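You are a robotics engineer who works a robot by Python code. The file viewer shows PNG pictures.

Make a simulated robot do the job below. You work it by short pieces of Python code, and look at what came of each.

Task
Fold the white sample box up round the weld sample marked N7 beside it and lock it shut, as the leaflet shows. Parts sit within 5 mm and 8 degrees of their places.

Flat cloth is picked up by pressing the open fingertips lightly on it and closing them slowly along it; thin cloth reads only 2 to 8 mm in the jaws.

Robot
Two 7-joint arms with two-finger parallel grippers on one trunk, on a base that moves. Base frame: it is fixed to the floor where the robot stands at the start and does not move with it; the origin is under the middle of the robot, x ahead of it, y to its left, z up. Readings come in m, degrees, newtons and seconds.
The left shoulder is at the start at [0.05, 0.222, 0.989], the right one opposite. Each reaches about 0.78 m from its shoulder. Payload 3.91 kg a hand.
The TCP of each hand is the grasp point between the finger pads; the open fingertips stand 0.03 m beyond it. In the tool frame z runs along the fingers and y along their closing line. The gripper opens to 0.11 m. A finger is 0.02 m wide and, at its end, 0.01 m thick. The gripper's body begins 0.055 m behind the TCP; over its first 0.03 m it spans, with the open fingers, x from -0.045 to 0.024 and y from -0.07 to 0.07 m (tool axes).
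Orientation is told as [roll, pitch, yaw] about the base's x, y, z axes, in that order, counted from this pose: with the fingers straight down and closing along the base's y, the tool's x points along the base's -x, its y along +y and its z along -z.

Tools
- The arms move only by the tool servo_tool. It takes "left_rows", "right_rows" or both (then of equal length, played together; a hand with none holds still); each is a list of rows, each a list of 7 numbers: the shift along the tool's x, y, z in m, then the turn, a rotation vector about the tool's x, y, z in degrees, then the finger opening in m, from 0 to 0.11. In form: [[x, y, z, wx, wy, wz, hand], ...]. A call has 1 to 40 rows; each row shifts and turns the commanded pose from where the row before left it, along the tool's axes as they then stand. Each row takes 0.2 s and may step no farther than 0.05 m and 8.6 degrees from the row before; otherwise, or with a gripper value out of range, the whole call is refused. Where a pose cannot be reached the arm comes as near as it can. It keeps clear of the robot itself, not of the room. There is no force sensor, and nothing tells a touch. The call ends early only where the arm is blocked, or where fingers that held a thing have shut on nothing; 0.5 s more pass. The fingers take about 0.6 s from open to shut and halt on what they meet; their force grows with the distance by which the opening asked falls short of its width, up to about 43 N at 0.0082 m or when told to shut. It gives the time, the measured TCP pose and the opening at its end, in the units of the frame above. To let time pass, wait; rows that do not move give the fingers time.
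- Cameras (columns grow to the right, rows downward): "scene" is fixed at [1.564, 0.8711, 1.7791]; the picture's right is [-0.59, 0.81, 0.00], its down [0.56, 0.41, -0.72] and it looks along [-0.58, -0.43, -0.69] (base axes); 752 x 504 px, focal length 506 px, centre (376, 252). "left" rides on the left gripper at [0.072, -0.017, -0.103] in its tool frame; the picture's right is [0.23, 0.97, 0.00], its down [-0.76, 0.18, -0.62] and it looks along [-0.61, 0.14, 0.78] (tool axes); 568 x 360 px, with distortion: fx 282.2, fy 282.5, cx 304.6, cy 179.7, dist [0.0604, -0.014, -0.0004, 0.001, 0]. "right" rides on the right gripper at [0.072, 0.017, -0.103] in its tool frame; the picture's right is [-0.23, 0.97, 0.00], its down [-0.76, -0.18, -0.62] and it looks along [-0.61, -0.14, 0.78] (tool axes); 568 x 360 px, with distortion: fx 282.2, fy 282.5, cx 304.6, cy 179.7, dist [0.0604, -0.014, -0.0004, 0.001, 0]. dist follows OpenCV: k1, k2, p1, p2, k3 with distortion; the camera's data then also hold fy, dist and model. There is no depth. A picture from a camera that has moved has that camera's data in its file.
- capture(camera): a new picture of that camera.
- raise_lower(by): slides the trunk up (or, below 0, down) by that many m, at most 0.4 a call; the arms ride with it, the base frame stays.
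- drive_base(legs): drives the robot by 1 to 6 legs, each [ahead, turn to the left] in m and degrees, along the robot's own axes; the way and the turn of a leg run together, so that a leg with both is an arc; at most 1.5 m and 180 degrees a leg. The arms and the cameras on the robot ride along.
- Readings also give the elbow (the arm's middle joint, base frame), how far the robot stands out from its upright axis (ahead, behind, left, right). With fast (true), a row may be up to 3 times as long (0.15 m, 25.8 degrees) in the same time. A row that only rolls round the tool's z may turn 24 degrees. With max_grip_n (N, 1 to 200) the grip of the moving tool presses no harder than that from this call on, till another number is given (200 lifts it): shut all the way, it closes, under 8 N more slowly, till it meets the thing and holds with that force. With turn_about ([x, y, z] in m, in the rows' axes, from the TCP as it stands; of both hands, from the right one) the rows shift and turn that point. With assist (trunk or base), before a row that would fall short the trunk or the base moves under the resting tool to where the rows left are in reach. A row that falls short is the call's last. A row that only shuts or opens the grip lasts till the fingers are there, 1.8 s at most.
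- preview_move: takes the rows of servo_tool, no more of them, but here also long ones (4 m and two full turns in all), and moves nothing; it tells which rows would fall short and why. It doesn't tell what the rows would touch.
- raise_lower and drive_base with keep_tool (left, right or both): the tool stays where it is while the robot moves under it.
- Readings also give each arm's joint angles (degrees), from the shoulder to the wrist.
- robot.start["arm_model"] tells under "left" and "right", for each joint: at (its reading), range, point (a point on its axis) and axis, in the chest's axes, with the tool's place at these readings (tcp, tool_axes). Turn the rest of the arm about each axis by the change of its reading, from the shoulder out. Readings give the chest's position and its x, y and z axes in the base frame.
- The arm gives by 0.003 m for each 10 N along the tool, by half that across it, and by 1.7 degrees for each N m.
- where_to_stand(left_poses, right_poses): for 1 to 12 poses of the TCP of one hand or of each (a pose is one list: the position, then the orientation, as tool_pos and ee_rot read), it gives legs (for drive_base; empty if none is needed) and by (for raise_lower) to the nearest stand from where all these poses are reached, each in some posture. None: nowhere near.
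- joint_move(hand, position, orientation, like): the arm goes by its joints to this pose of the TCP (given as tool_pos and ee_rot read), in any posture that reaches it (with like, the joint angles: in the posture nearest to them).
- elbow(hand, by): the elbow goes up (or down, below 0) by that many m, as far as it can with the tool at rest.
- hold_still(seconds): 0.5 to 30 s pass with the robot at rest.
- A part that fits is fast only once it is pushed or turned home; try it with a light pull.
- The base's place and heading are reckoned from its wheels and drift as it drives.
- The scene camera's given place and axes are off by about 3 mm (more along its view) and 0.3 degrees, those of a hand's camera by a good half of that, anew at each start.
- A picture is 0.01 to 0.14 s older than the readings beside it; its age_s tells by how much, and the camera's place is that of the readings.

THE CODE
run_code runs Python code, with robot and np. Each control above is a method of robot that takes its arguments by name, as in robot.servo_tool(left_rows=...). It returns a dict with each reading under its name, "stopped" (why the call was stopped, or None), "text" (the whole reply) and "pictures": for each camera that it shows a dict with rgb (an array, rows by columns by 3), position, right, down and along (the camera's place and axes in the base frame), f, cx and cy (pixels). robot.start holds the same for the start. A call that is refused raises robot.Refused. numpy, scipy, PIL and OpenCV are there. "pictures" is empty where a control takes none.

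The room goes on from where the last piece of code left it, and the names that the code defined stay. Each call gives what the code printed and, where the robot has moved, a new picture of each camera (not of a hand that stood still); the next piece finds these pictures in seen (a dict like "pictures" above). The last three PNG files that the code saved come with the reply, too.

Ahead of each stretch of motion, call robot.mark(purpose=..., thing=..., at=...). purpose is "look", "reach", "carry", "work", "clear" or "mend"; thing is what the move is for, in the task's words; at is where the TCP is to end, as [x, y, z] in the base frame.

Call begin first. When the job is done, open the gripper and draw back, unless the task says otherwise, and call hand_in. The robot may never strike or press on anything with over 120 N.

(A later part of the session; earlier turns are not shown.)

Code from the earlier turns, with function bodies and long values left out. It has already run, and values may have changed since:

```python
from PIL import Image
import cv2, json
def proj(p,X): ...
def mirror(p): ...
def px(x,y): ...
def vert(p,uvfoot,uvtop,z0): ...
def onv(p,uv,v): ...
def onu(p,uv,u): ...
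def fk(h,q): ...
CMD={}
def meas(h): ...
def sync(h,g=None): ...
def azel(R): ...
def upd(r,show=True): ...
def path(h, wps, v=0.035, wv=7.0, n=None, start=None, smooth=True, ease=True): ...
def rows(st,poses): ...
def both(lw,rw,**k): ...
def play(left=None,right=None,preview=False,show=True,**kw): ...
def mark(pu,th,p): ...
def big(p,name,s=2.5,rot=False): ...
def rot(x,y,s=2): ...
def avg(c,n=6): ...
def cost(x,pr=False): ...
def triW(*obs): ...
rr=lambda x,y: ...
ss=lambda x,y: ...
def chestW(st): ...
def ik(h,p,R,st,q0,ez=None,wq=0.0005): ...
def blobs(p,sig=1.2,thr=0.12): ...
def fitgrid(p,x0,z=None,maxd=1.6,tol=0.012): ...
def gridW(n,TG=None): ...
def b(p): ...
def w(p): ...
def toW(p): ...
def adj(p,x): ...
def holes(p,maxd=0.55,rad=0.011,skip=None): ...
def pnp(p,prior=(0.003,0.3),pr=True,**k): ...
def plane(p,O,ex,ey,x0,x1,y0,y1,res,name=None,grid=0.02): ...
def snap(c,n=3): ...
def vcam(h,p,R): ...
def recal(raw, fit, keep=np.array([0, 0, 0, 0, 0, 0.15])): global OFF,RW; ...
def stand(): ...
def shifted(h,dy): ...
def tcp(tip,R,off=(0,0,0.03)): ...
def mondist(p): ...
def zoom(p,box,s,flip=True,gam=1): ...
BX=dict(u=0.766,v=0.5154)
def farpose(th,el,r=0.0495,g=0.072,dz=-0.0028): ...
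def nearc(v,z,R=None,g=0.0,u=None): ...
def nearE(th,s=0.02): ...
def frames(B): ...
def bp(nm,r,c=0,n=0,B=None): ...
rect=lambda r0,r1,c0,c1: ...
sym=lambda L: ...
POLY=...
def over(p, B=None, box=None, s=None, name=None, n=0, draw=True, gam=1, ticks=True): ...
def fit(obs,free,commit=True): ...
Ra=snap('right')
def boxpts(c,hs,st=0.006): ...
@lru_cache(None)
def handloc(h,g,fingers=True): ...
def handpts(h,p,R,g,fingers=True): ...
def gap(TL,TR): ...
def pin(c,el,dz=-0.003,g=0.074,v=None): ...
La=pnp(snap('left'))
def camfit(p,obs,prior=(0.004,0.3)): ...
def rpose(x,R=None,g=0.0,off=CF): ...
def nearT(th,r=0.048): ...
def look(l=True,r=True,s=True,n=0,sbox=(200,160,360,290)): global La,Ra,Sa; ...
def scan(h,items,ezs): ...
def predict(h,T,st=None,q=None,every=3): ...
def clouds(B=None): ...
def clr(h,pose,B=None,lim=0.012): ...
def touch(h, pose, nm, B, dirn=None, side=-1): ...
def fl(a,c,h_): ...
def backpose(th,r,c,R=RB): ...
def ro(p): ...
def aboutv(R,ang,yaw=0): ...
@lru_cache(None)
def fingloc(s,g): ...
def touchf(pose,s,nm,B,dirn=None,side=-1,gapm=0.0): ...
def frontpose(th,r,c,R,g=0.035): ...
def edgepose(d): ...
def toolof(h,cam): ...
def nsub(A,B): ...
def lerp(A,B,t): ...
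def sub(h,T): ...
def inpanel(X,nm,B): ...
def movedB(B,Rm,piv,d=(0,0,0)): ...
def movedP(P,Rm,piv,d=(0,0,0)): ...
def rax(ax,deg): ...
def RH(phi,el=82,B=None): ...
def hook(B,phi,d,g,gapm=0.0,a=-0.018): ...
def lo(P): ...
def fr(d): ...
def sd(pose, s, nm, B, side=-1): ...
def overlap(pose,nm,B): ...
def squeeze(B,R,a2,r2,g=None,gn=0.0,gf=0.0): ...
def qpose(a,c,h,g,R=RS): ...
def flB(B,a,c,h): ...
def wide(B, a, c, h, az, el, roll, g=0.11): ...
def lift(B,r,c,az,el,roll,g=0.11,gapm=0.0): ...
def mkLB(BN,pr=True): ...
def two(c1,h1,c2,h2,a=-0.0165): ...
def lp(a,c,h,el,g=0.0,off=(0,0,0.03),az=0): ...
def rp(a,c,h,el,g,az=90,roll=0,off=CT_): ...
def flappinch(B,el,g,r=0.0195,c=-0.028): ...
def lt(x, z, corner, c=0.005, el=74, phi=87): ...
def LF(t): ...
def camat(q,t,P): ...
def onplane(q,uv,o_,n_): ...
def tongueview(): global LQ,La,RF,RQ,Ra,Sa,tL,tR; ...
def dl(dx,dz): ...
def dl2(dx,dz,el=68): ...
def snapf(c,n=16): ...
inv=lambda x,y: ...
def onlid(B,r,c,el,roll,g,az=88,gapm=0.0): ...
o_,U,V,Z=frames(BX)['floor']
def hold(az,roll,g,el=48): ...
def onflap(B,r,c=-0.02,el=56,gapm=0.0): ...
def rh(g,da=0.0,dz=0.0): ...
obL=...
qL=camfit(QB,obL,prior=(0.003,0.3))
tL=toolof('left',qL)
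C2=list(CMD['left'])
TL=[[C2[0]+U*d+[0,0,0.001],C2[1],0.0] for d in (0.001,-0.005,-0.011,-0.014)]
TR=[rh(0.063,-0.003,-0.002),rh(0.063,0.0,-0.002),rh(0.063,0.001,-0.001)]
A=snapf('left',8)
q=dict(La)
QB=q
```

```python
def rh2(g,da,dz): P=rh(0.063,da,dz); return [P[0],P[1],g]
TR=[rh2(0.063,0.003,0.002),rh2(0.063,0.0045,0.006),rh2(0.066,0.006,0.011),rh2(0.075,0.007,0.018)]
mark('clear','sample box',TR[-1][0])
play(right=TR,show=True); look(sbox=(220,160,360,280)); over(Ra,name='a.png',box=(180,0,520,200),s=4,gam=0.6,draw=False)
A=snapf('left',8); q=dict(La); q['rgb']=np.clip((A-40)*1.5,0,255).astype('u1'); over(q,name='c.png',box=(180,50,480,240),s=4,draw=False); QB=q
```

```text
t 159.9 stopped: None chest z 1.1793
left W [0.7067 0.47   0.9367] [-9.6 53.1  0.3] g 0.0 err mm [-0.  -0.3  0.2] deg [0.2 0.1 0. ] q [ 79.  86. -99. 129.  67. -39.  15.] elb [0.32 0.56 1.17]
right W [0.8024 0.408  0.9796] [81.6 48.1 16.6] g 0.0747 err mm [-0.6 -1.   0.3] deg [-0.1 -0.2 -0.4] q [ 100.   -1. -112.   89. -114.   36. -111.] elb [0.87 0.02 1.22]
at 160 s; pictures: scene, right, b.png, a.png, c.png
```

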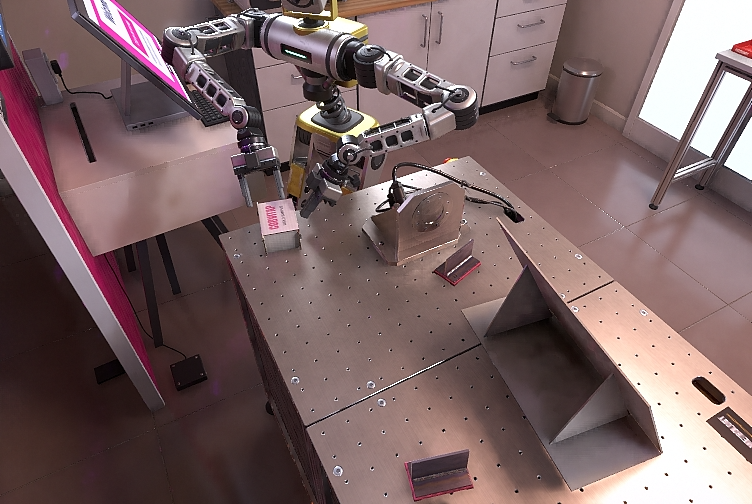

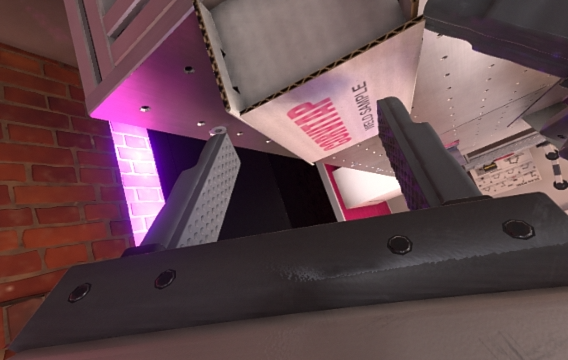

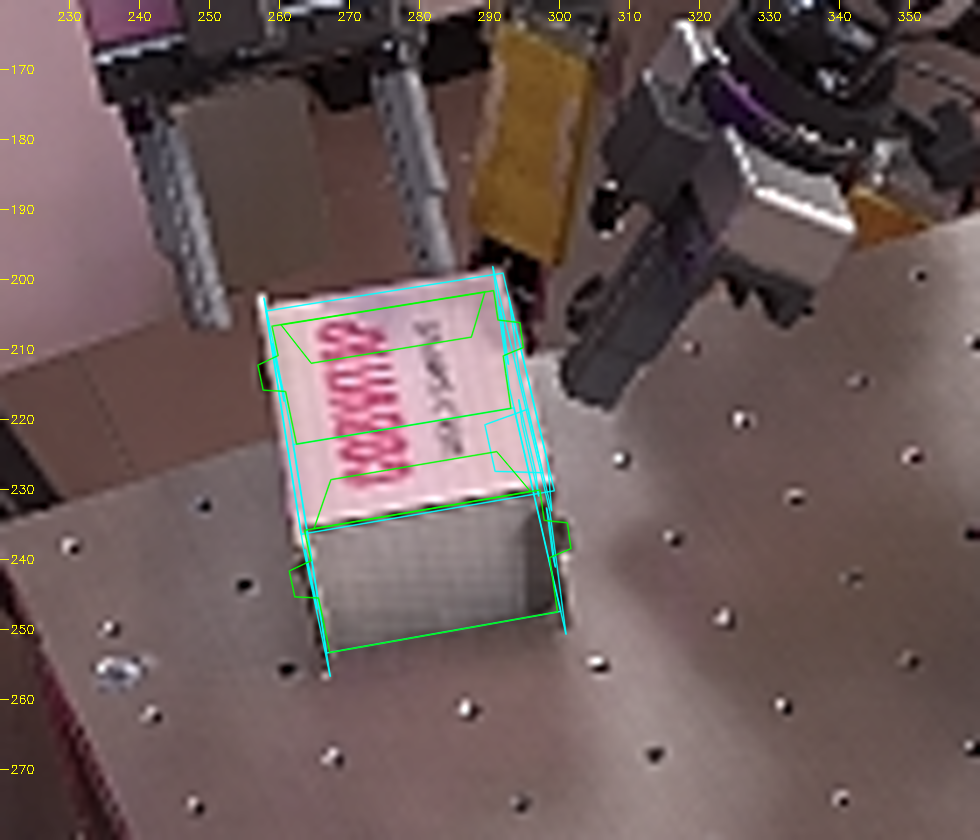

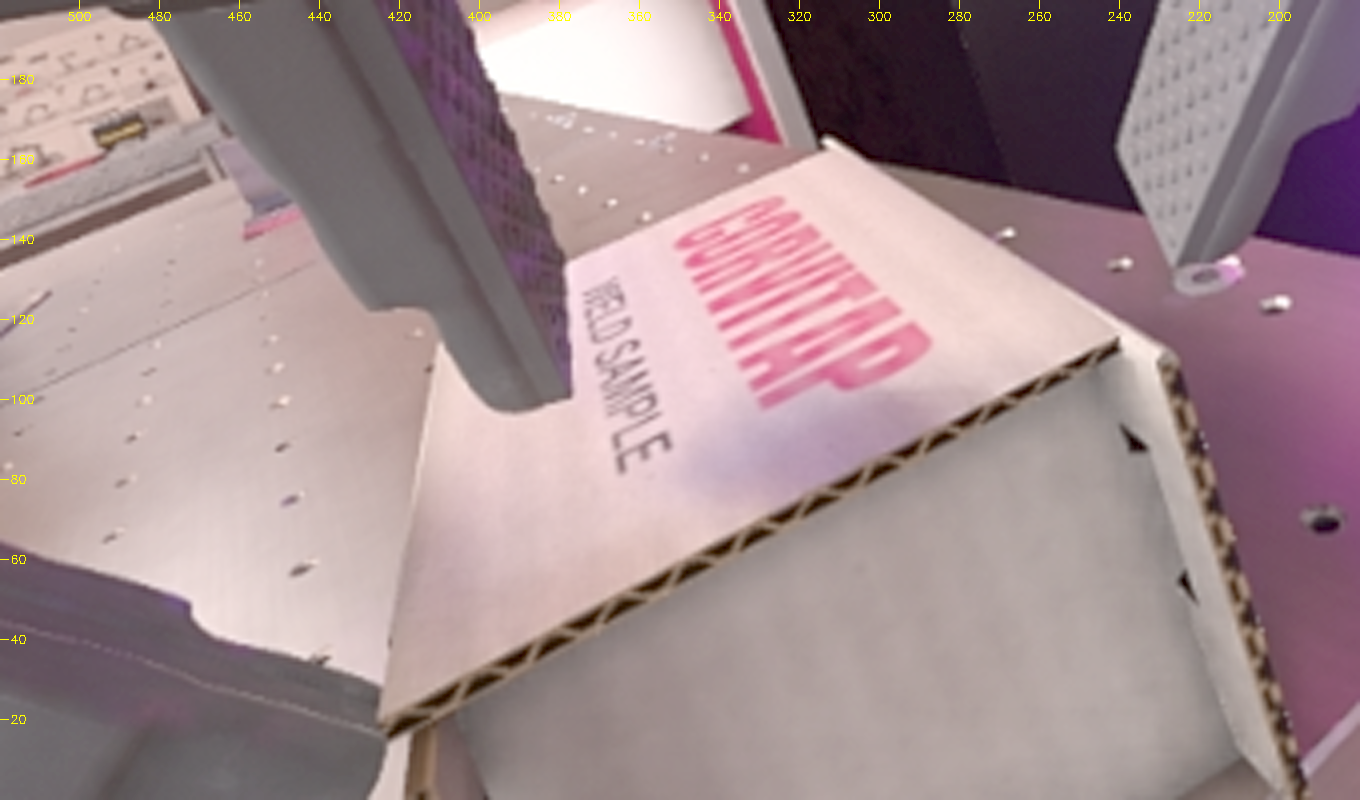

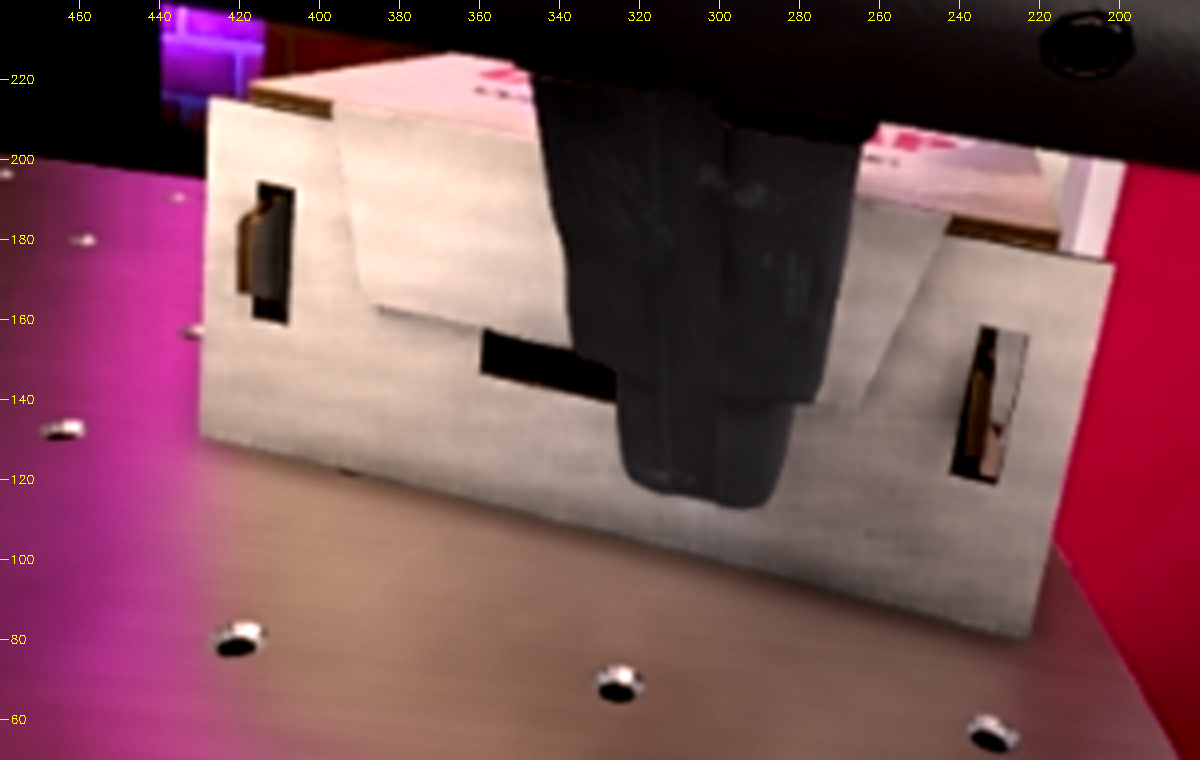

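```python
obL=[(('front',0.06,0.0714,-0.001),(209,96)),(('front',0,0.0714,-0.001),(199,434)),(('front',0,-0.0714,-0.001),(1031,639)),(('front',0.06,-0.0714,-0.001),(1115,266)),(('front',0.0235,0.021,-0.001),(480,373)),(('front',0.048,0.0617,-0.001),(257,181)),(('front',0.0245,-0.0617,-0.001),(998,485)),(('front',0.0245,0.0557,-0.001),(290,325))]
LQ=pnp(La); LQ['inv']=QB['inv']; fit([(LQ,a_,b_) for a_,b_ in obL],['u','v','yaw'])
qL=camfit(LQ,obL,prior=(0.003,0.3)); qL['inv']=QB['inv']
fit([(qL,('lid',0.0885,0.0635,-0.001),(249,80)),(qL,('lid',0.0885,-0.0635,-0.001),(1060,231)),(qL,('flap',0.03,0.04,-0.001),(362,304)),(qL,('flap',0.03,-0.04,-0.001),(860,412))],['back','lid','flap'],commit=False)
PB=rp(-0.062,-0.105,0.072,45,0.11,az=86,roll=4)
TR=path('right',[(CMD['right'][0]+[-0.008,-0.03,0.006],None,0.09),PB],v=0.03); predict('right',TR); print(gap(None,TR),[clr('right',p) for p in TR])
```

```text
pnp n 3 mm [-0.6  0.5  1. ] deg [ 0.04 -0.01  0.05] rms 0.06
{'u': 0.7939, 'v': 0.4741, 'yaw': -12.8242} res [ 0.6 -0.3 -0.5 -0.5  0.1 -0.9 -1.   0.3  0.2  0.7 -0.5  0.2  0.4  1.1  0.6  0.7]
cam mm [-0.4  0.8  0.4] [-0.1   0.03 -0.21] [ 0.5 -0.6 -0.5 -0.6  0.4 -0.8 -0.8 -0.1  0.   0.5 -0.7  0.   0.6  1.   0.5  0.5]
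{'back': 88.677, 'lid': 91.0389, 'flap': 84.2422} res [-0.2 -1.1 -1.3 -0.1  0.3  0.4  0.9  0.7]
r 0 [0.801 0.393 0.983] [ 100.    2. -111.   93. -115.   36. -110.] 0.0 elb [0.87 0.01 1.23] clear 0.132
r 3 [0.75  0.363 0.98 ] [ 100.    2. -110.  107. -133.   48.  -94.] 0.0 elb [0.87 0.01 1.22] clear 0.131
r 5 [0.702 0.36  0.968] [  98.   -5. -110.  110. -140.   58.  -86.] 0.0 elb [0.85 0.04 1.21] clear 0.154
[53 51 37 19 19 17] [{}, {}, {}, {}, {}, {}]
at 160 s; pictures: none, as the robot has not moved
```

```python
PB=rp(-0.062,-0.105,0.072,45,0.11,az=86,roll=4)
print('TR old',len(TR),[np.round(x[0],3).tolist() for x in TR])
pl=CMD['left'][0]
Rl=CMD['left'][1]
dirb=np.array([-np.cos(np.radians(-12.8)),-np.sin(np.radians(-12.8)),0])
L1=[pl+dirb*0.02+[0,0,0.025],Rl,0.0]
L2=[pl+dirb*0.035+[0,0.005,0.09],Rl,0.06]
TL=path('left',[L1,L2],n=len(TR))
print(len(TL),len(TR))
predict('left',TL,every=1); predict('right',TR,every=1)
print('gap',gap(TL,TR))
for a,c in zip(TL,TR): print(clr('left',a,lim=0.03),clr('right',c,lim=0.03))
look(sbox=(250,190,390,300))
```

```text
TR old 6 [[0.801, 0.393, 0.983], [0.792, 0.376, 0.985], [0.775, 0.368, 0.984], [0.75, 0.363, 0.98], [0.718, 0.36, 0.973], [0.702, 0.36, 0.968]]
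6 6
l 0 [0.699 0.472 0.945] [ 80.  89. -99. 130.  70. -39.  13.] 0.0 elb [0.32 0.56 1.17] clear 0.092
l 1 [0.688 0.475 0.96 ] [ 81.  92. -97. 132.  74. -41.   9.] 0.0 elb [0.3  0.55 1.18] clear 0.099
l 2 [0.681 0.477 0.978] [ 83.  94. -95. 133.  78. -44.   6.] 0.0 elb [0.29 0.55 1.18] clear 0.11
l 3 [0.676 0.48  0.997] [ 85.  96. -93. 134.  83. -47.   4.] 0.0 elb [0.28 0.54 1.18] clear 0.123
l 4 [0.673 0.482 1.017] [ 87.  98. -90. 134.  87. -51.   2.] 0.0 elb [0.27 0.54 1.18] clear 0.137
l 5 [0.673 0.483 1.026] [ 88.  98. -89. 134.  89. -53.   2.] 0.0 elb [0.27 0.54 1.18] clear 0.144
r 0 [0.801 0.393 0.983] [ 100.    2. -111.   93. -115.   36. -110.] 0.0 elb [0.87 0.01 1.23] clear 0.132
r 1 [0.792 0.376 0.985] [ 101.    4. -111.   99. -120.   38. -105.] 0.0 elb [0.88 0.   1.23] clear 0.125
r 2 [0.775 0.368 0.984] [ 101.    4. -111.  103. -127.   43.  -99.] 0.0 elb [0.87 0.   1.23] clear 0.125
r 3 [0.75  0.363 0.98 ] [ 100.    2. -110.  107. -133.   48.  -94.] 0.0 elb [0.87 0.01 1.22] clear 0.131
r 4 [0.718 0.36  0.973] [  98.   -3. -110.  110. -138.   55.  -88.] 0.0 elb [0.86 0.03 1.22] clear 0.145
r 5 [0.702 0.36  0.968] [  98.   -5. -110.  110. -140.   58.  -86.] 0.0 elb [0.85 0.04 1.21] clear 0.154
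gap [56 61 50 39 45 57]
{'front': 23.0, 'lid': 26.0, 'flap': 20.0, 'tong': 25.0} {'front': 27.0, 'back': 18.0, 'lid': 19.0, 'flap': 29.0, 'near': 22.0, 'nd': 22.0}
{} {'front': 27.0, 'back': 25.0, 'lid': 26.0}
{} {'front': 27.0, 'back': 26.0}
{} {}
{} {}
{} {}
at 160 s; pictures: a.png, b.png, c.png
```

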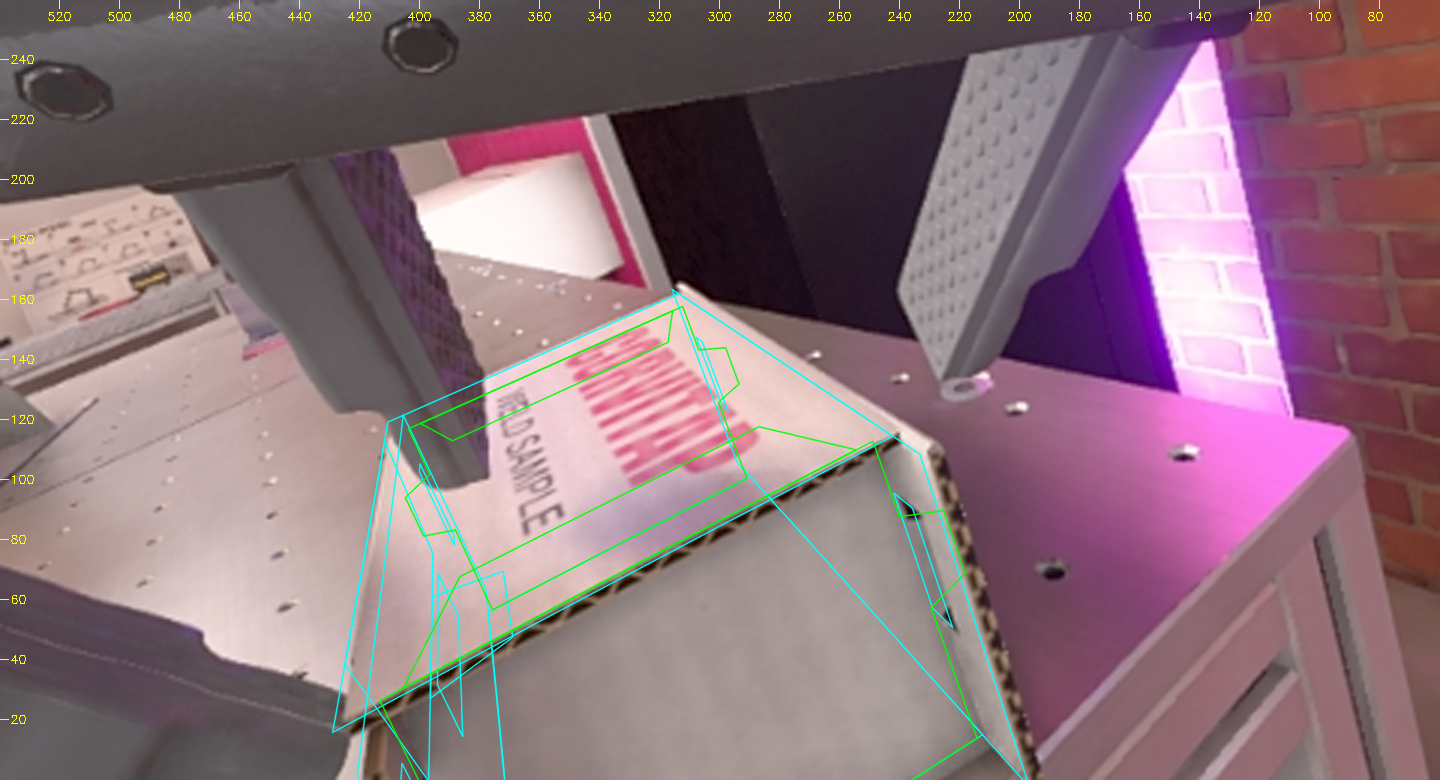

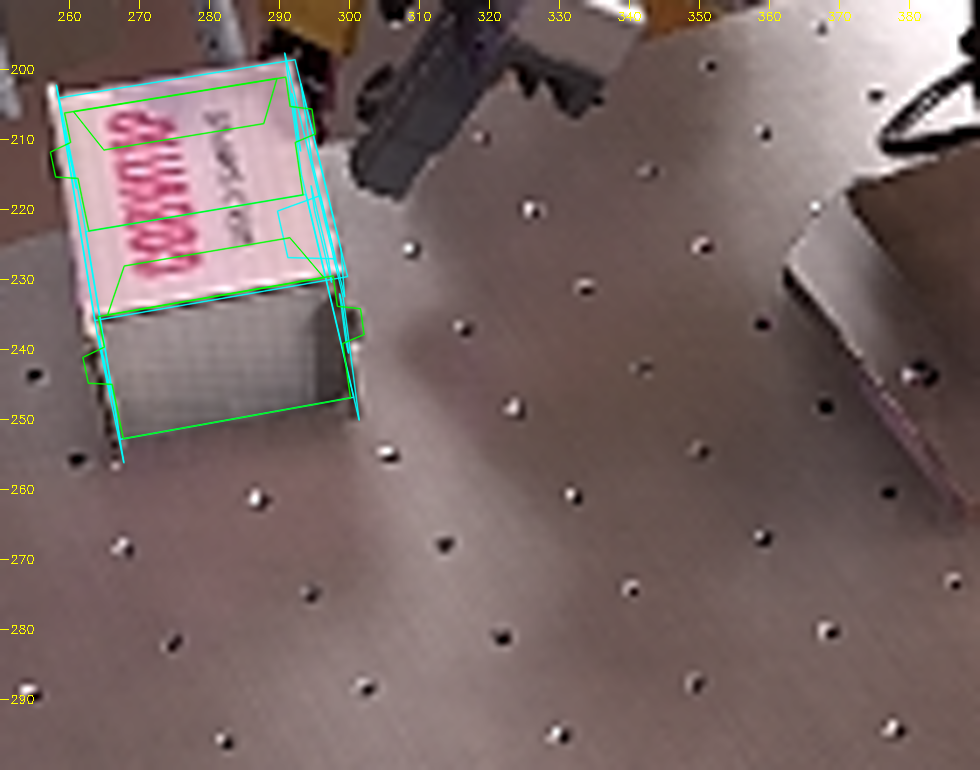

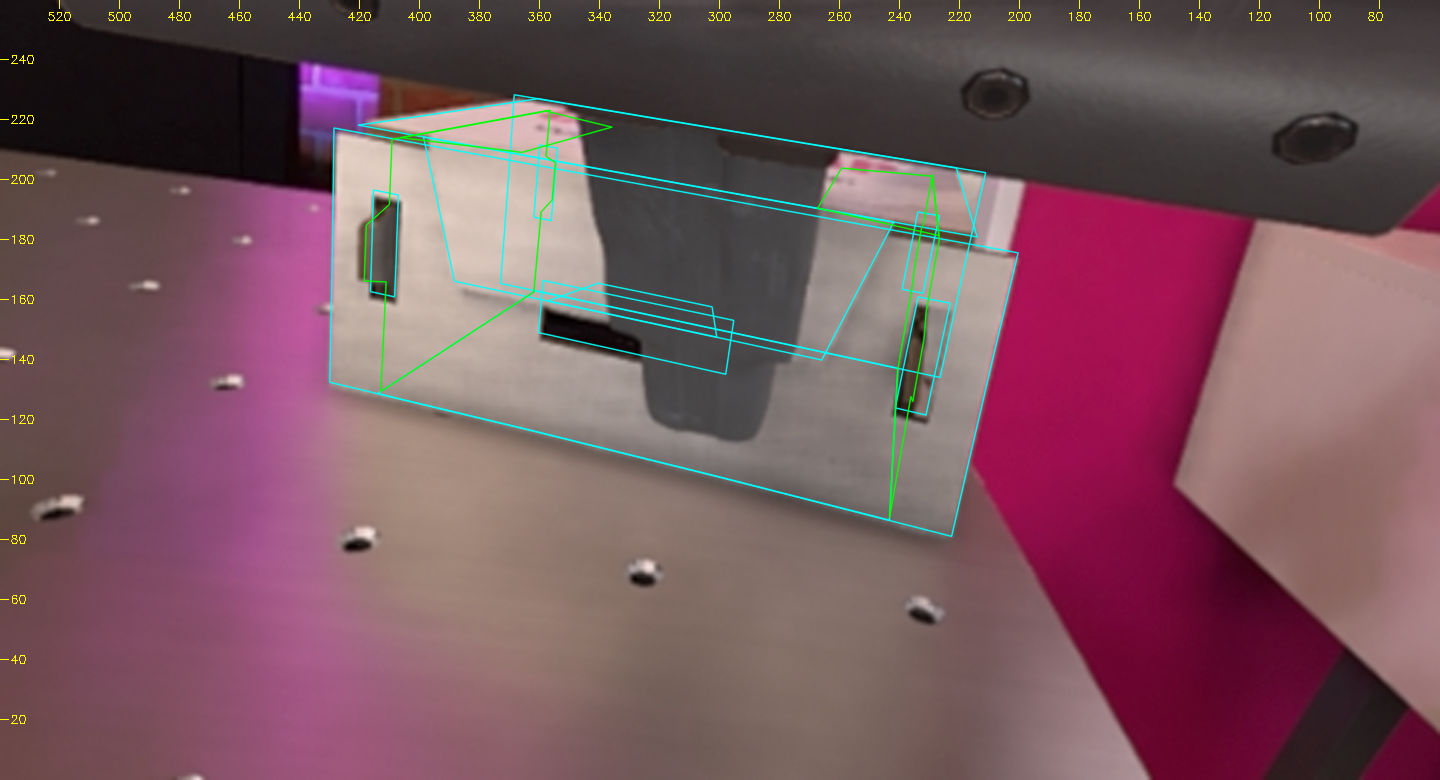

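```python
L2=[pl+dirb*0.035+[0,0.005,0.09],Rl,0.08]
TL=path('left',[L1,L2],n=len(TR))
g_=gap(TL,TR); print(g_)
assert g_.min()>=30
mark('clear','white sample box',TR[-1][0])
play(left=TL,right=TR)
look(sbox=(230,170,370,280))
```

```text
[56 61 48 34 38 50]
t 161.5 stopped: None chest z 1.1788
left W [0.6734 0.4846 1.027 ] [-9.9 53.1 -0. ] g 0.0801 err mm [0.8 1.6 0.5] deg [ 0.   0.1 -0.1] q [ 89.  98. -89. 134.  89. -53.   2.] elb [0.27 0.54 1.18]
right W [0.7012 0.359  0.969 ] [72.6 44.9  3.8] g 0.1077 err mm [-0.5 -0.6  0.8] deg [ 0.1 -0.2 -0.4] q [  99.   -6. -111.  111. -140.   58.  -84.] elb [0.85 0.04 1.21]
at 161 s; pictures: scene, right, left, a.png, b.png, c.png
```

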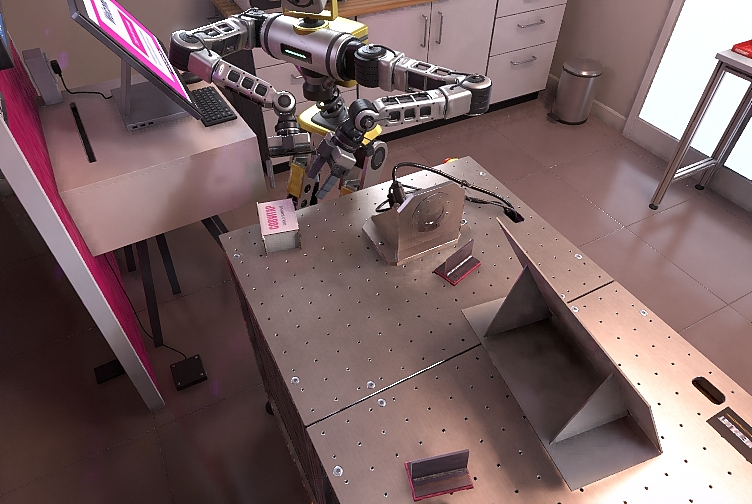

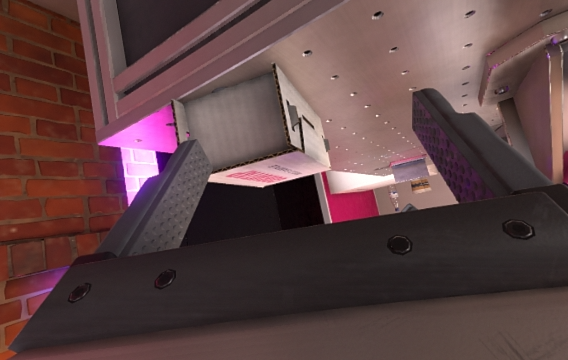

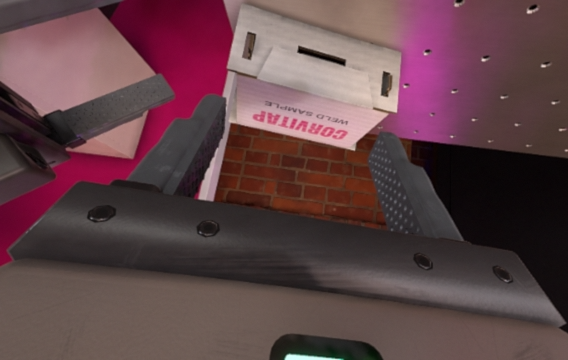

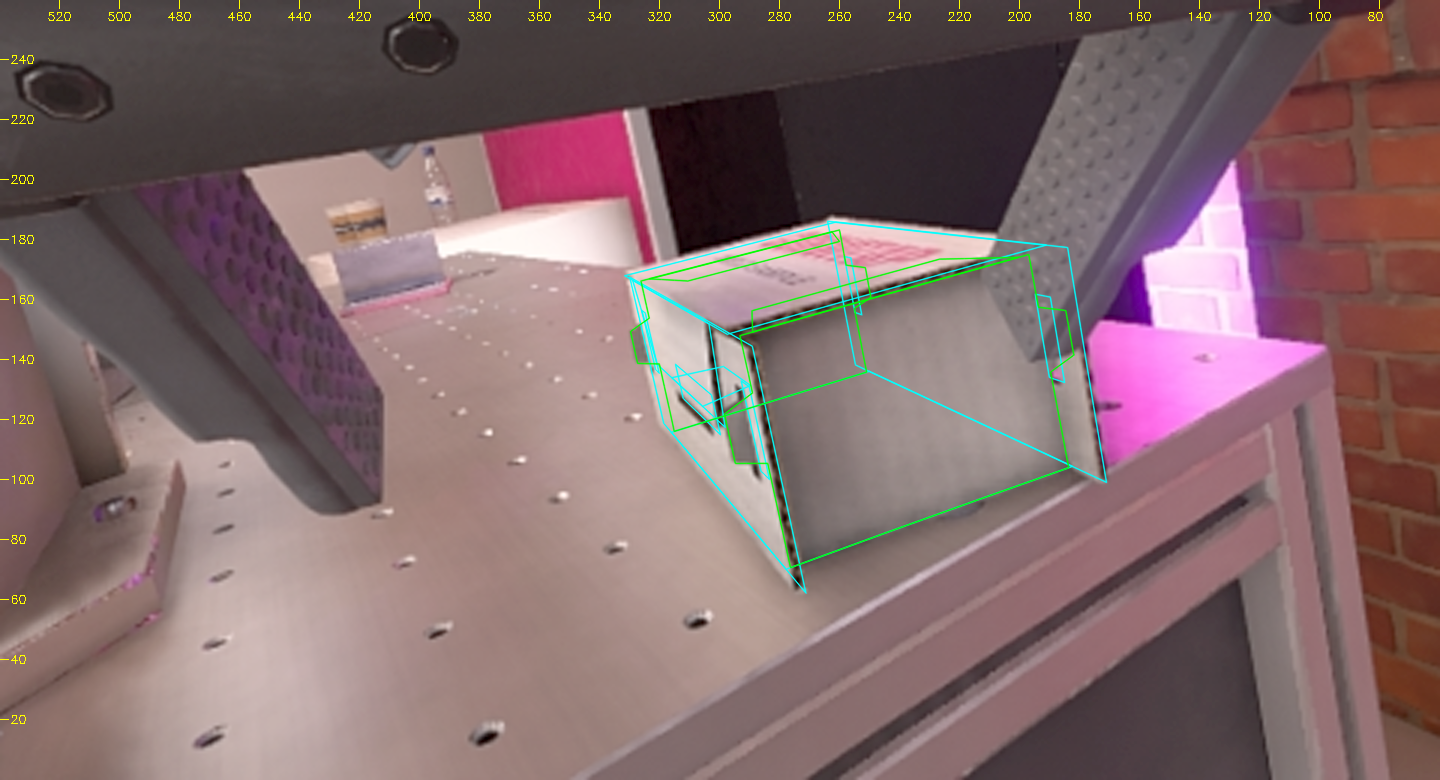

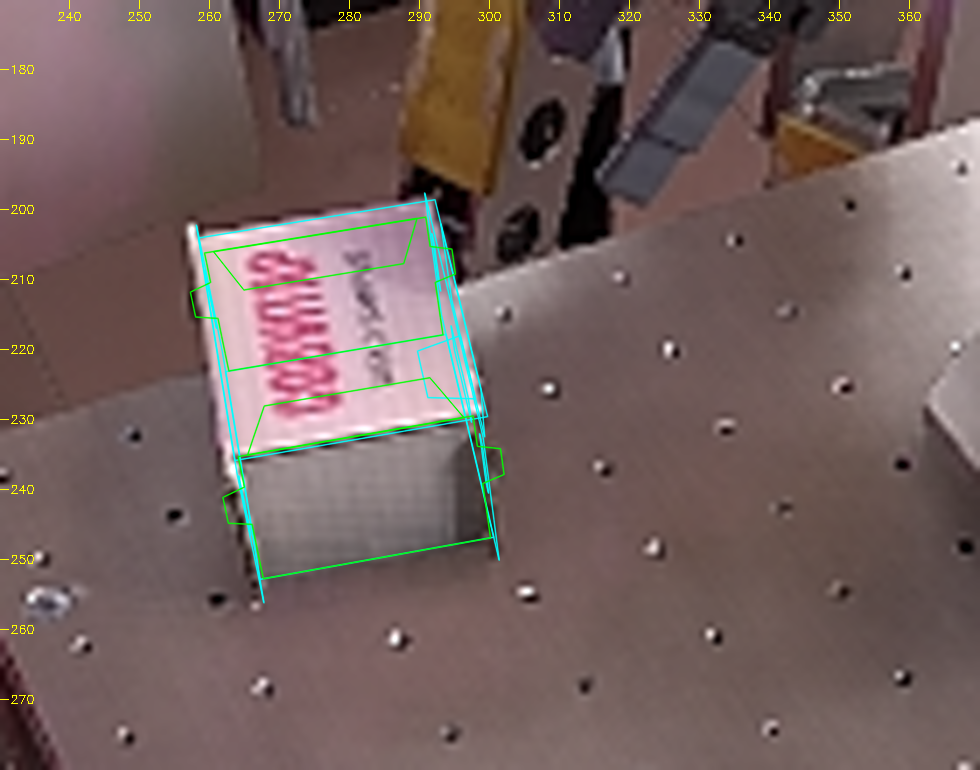

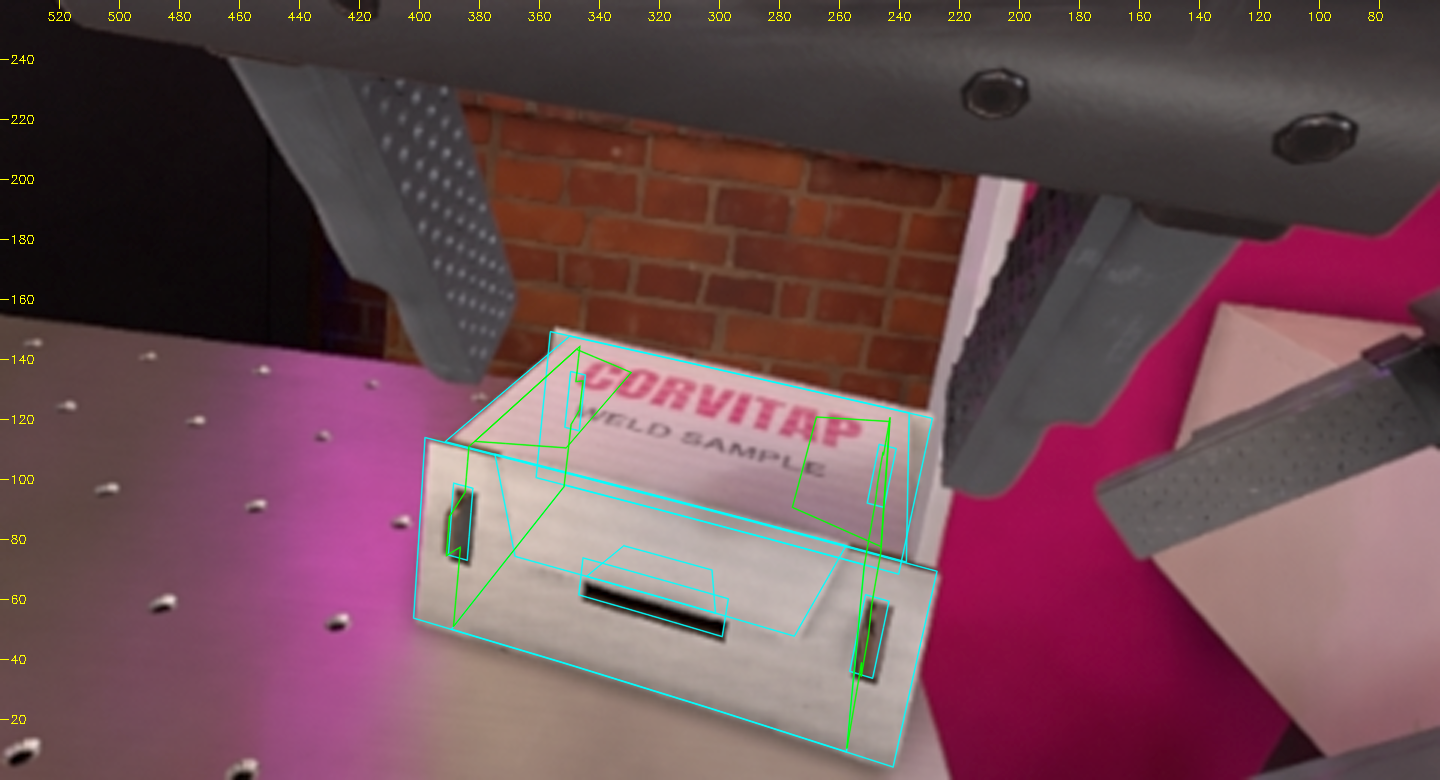

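```python
Rf=dict(Ra); Rf['rgb']=np.clip(snapf('right',16),0,255).astype('u1')
Lf=dict(La); Lf['rgb']=np.clip(snapf('left',16),0,255).astype('u1')
i1=over(Rf,box=(265,90,340,175),s=10,draw=False,gam=0.8)
i2=over(Rf,B=dict(BX,flap=90),box=(265,90,340,175),s=10,draw=True,gam=0.8)
Image.fromarray(np.hstack([i1,i2])).save('a.png')
over(Lf,box=(220,0,410,155),s=7,draw=False,name='c.png')
print(POLY['flap'],POLY['tong'],POLY['lid'],POLY['front'])
```

```text
[[(0, 0.0485), (0.03, 0.04), (0.03, -0.04), (0, -0.0485)]] [[(0, 0.0185), (0.0168, 0.0135), (0.0168, -0.0135), (0, -0.0185)]] [[(0, -0.0635), (0.0885, -0.0635), (0.0885, 0.0635), (0, 0.0635)]] [[(0, -0.0714), (0.06, -0.0714), (0.06, 0.0714), (0, 0.0714)], [(0.0235, -0.021), (0.0355, -0.021), (0.0355, 0.021), (0.0235, 0.021)], [(0.0245, 0.0557), (0.048, 0.0557), (0.048, 0.0617), (0.0245, 0.0617)], [(0.0245, -0.0557), (0.048, -0.0557), (0.048, -0.0617), (0.0245, -0.0617)]]
at 161 s; pictures: a.png, c.png
```

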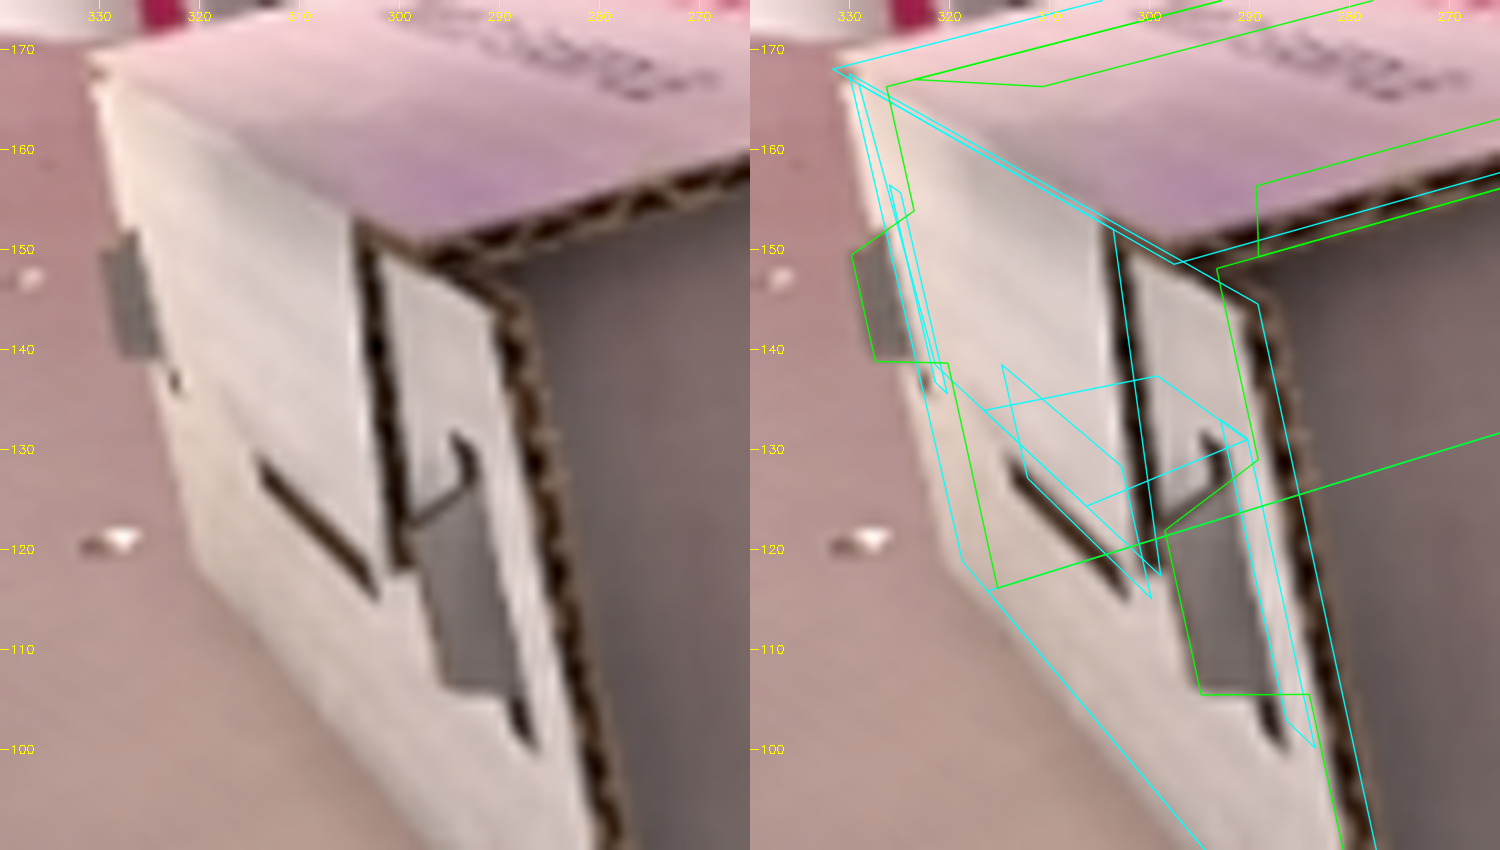

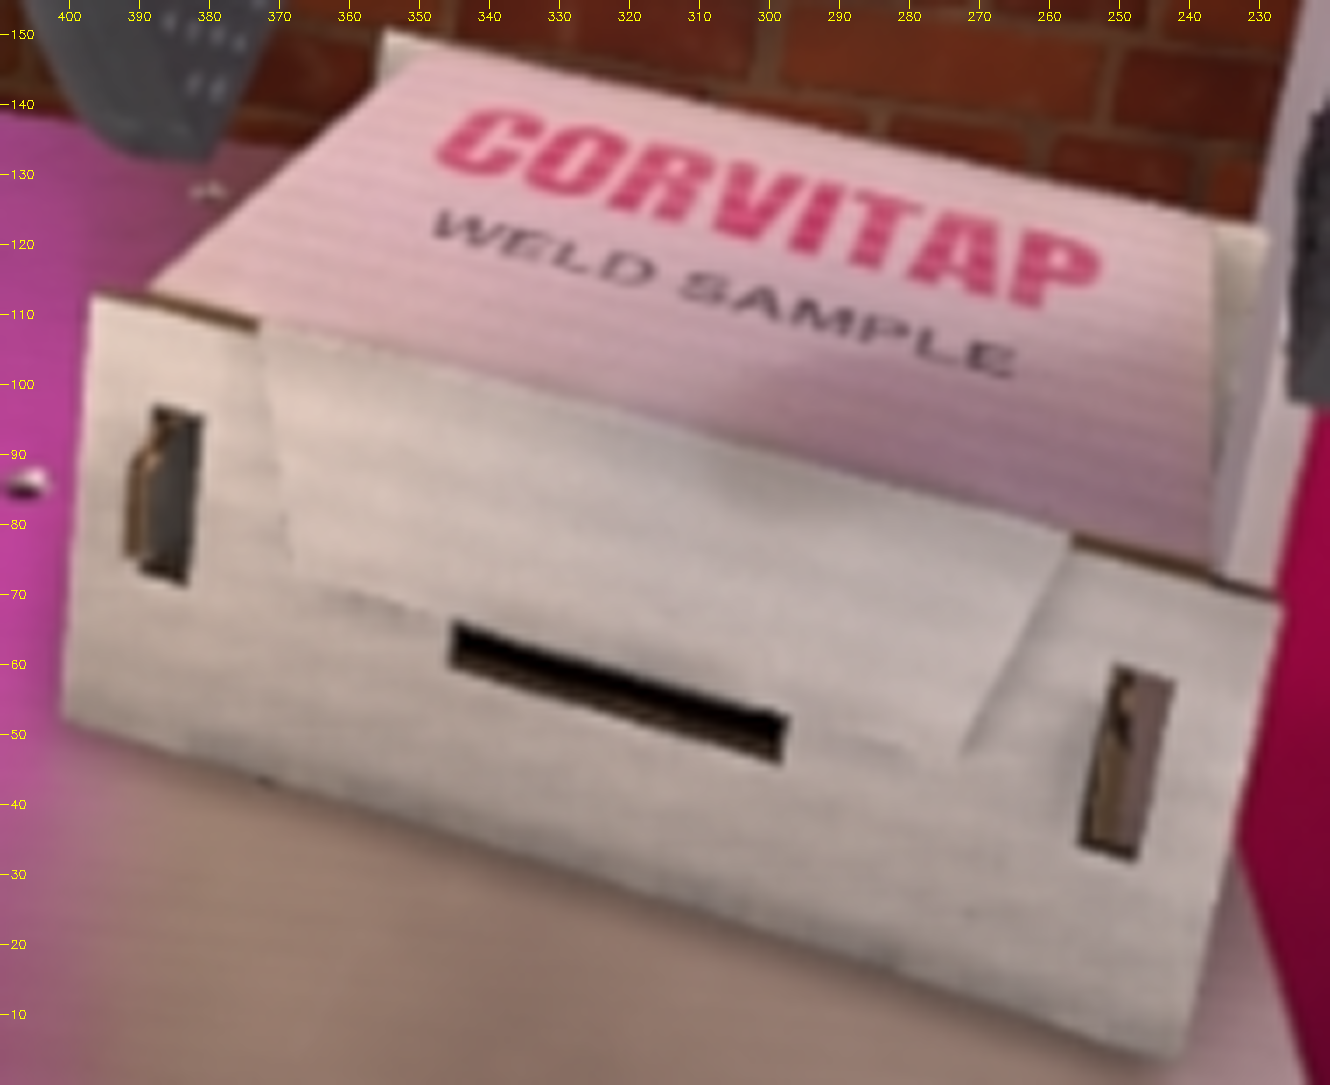

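```python
print(clr('left',CMD['left'],lim=0.2)); print(clr('right',CMD['right'],lim=0.2))
s0=robot.start['pictures']['scene']['rgb']; s1=np.clip(snapf('scene',8),0,255).astype('u1')
Image.fromarray(np.vstack([s0,s1])).resize((1128,1512),Image.LANCZOS).save('b.png')
pr=CMD['right'][0]; Rr=CMD['right'][1]
for d in ([0,-0.04,0.04],[-0.01,-0.045,0.035],[-0.01,-0.05,0.02]):
    T=path('right',[[pr+np.array(d),Rr,0.11]])
    print(d); predict('right',T,every=5); print(gap(None,T),clr('right',T[-1],lim=0.2))
```

```text
{'front': 83.0, 'back': 149.0, 'lid': 80.0, 'flap': 80.0, 'tong': 107.0, 'near': 85.0, 'far': 92.0, 'nd': 87.0, 'fd': 94.0, 'sample': 118.0, 'table': 116.0}
{'front': 54.0, 'back': 57.0, 'lid': 48.0, 'flap': 74.0, 'tong': 106.0, 'near': 54.0, 'far': 170.0, 'nd': 54.0, 'fd': 145.0, 'sample': 64.0, 'table': 63.0}
[0, -0.04, 0.04]
r 0 [0.702 0.349 0.979] [ 100.   -4. -110.  114. -139.   58.  -84.] 0.0 elb [0.86 0.04 1.23] clear 0.155
r 2 [0.702 0.32  1.008] [ 105.    1. -107.  121. -135.   61.  -84.] 0.0 elb [0.86 0.01 1.25] clear 0.148
[50 56 61] {'front': 103.0, 'back': 98.0, 'lid': 99.0, 'flap': 120.0, 'tong': 157.0, 'near': 105.0, 'nd': 105.0, 'fd': 191.0, 'sample': 116.0, 'table': 112.0}
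[-0.01, -0.045, 0.035]
r 0 [0.699 0.347 0.978] [ 100.   -4. -110.  114. -139.   59.  -84.] 0.0 elb [0.86 0.04 1.22] clear 0.155
r 2 [0.692 0.315 1.003] [ 104.   -0. -107.  123. -137.   63.  -82.] 0.0 elb [0.86 0.02 1.24] clear 0.15
[53 63 69] {'front': 103.0, 'back': 104.0, 'lid': 103.0, 'flap': 123.0, 'tong': 161.0, 'near': 109.0, 'nd': 109.0, 'fd': 196.0, 'sample': 120.0, 'table': 110.0}
[-0.01, -0.05, 0.02]
r 0 [0.699 0.346 0.974] [ 100.   -4. -110.  114. -140.   59.  -83.] 0.0 elb [0.86 0.04 1.22] clear 0.154
r 2 [0.692 0.31  0.988] [ 102.   -0. -109.  123. -140.   63.  -80.] 0.0 elb [0.86 0.02 1.23] clear 0.143
[56 72 79] {'front': 102.0, 'back': 103.0, 'lid': 102.0, 'flap': 123.0, 'tong': 159.0, 'near': 108.0, 'nd': 108.0, 'fd': 198.0, 'sample': 118.0, 'table': 99.0}
at 161 s; pictures: b.png
```

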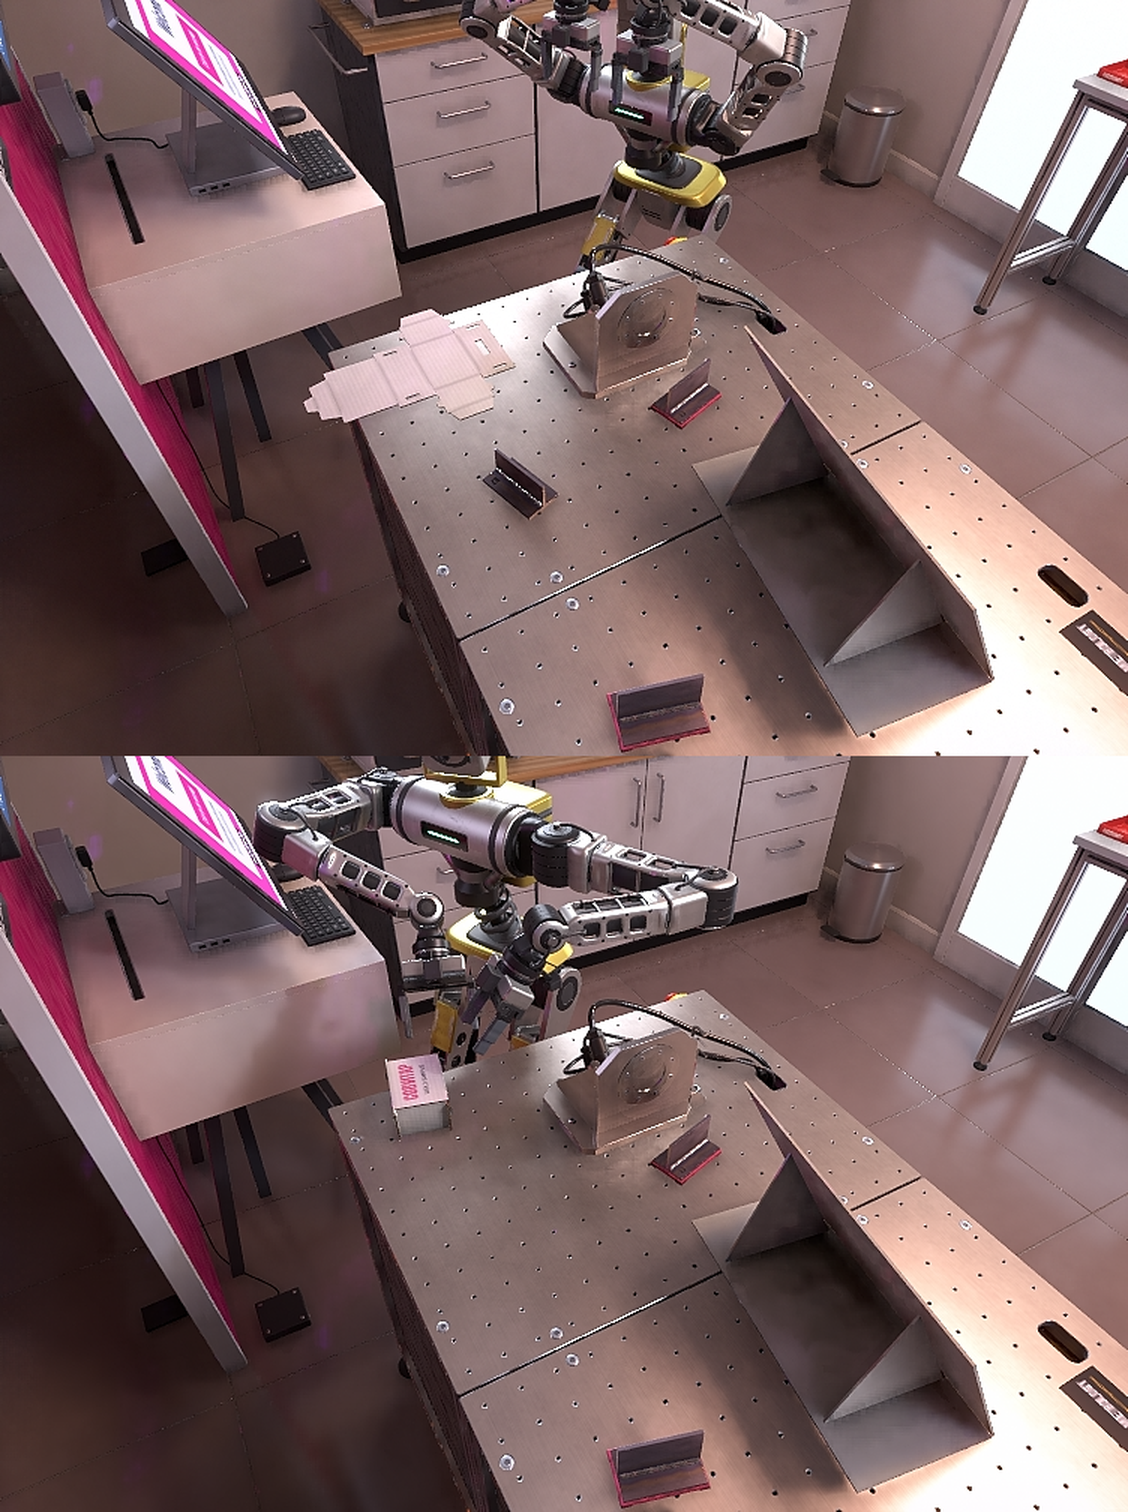

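```python
TR=path('right',[[pr+np.array([-0.01,-0.047,0.037]),Rr,0.11]])
TL=path('left',[[CMD['left'][0]+np.array([-0.005,0,0.033]),CMD['left'][1],0.08]],n=len(TR))
predict('left',TL,every=1); g_=gap(TL,TR); print(g_,clr('left',TL[-1],lim=0.13))
assert g_.min()>=35
mark('clear','white sample box',TR[-1][0])
play(left=TL,right=TR)
a0=snapf('left',12); r0_=snapf('right',12)
robot.hold_still(seconds=2.0)
a1=snapf('left',12); r1_=snapf('right',12)
look(sbox=(230,170,370,280))
for nm,P_,x0_,x1_ in (('left',La,a0,a1),('right',Ra,r0_,r1_)):
    uv=proj(P_,bp('flap',0.02,0))[0].astype(int); y0_=max(uv[1]-32,0)
    c0=x0_[y0_:y0_+64,uv[0]-48:uv[0]+48].mean(2); c1=x1_[y0_:y0_+64,uv[0]-48:uv[0]+48].mean(2)
    print(nm,uv,cv2.phaseCorrelate(c0.copy(),c1.copy(),cv2.createHanningWindow((96,64),cv2.CV_64F)),np.abs(c0-c1).max())
```

```text
l 0 [0.671 0.483 1.036] [ 90.  98. -88. 134.  91. -54.   1.] 0.0 elb [0.27 0.54 1.18] clear 0.15
l 1 [0.669 0.483 1.052] [ 91.  98. -85. 134.  93. -57.   1.] 0.0 elb [0.27 0.54 1.18] clear 0.162
l 2 [0.668 0.483 1.059] [ 92.  99. -84. 134.  95. -59.   1.] 0.0 elb [0.27 0.54 1.18] clear 0.167
[58 76 84] {'front': 113.0, 'lid': 109.0, 'flap': 110.0, 'near': 114.0, 'far': 120.0, 'nd': 116.0, 'fd': 122.0}
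t 162.5 stopped: None chest z 1.1758
left W [0.6675 0.4843 1.0596] [-9.9 53.1 -0. ] g 0.0801 err mm [0.  1.2 0.1] deg [ 0.   0.1 -0.1] q [ 94.  98. -85. 134.  95. -60.   1.] elb [0.27 0.54 1.17]
right W [0.6933 0.3118 1.0061] [72.8 44.9  3.9] g 0.1077 err mm [ 1.6 -0.8  0.9] deg [ 0.1 -0.1 -0.3] q [ 104.    0. -107.  124. -136.   63.  -82.] elb [0.86 0.01 1.24]
left [325  43] ((0.3344330027553468, -0.09094730915239779), 1.0244440716221006) 39.0277777777778
right [319 119] ((-0.05919644228456633, 0.7000643001600508), 0.9711044699312233) 80.86111111111111
at 164 s; pictures: scene, right, left, a.png, b.png, c.png
```

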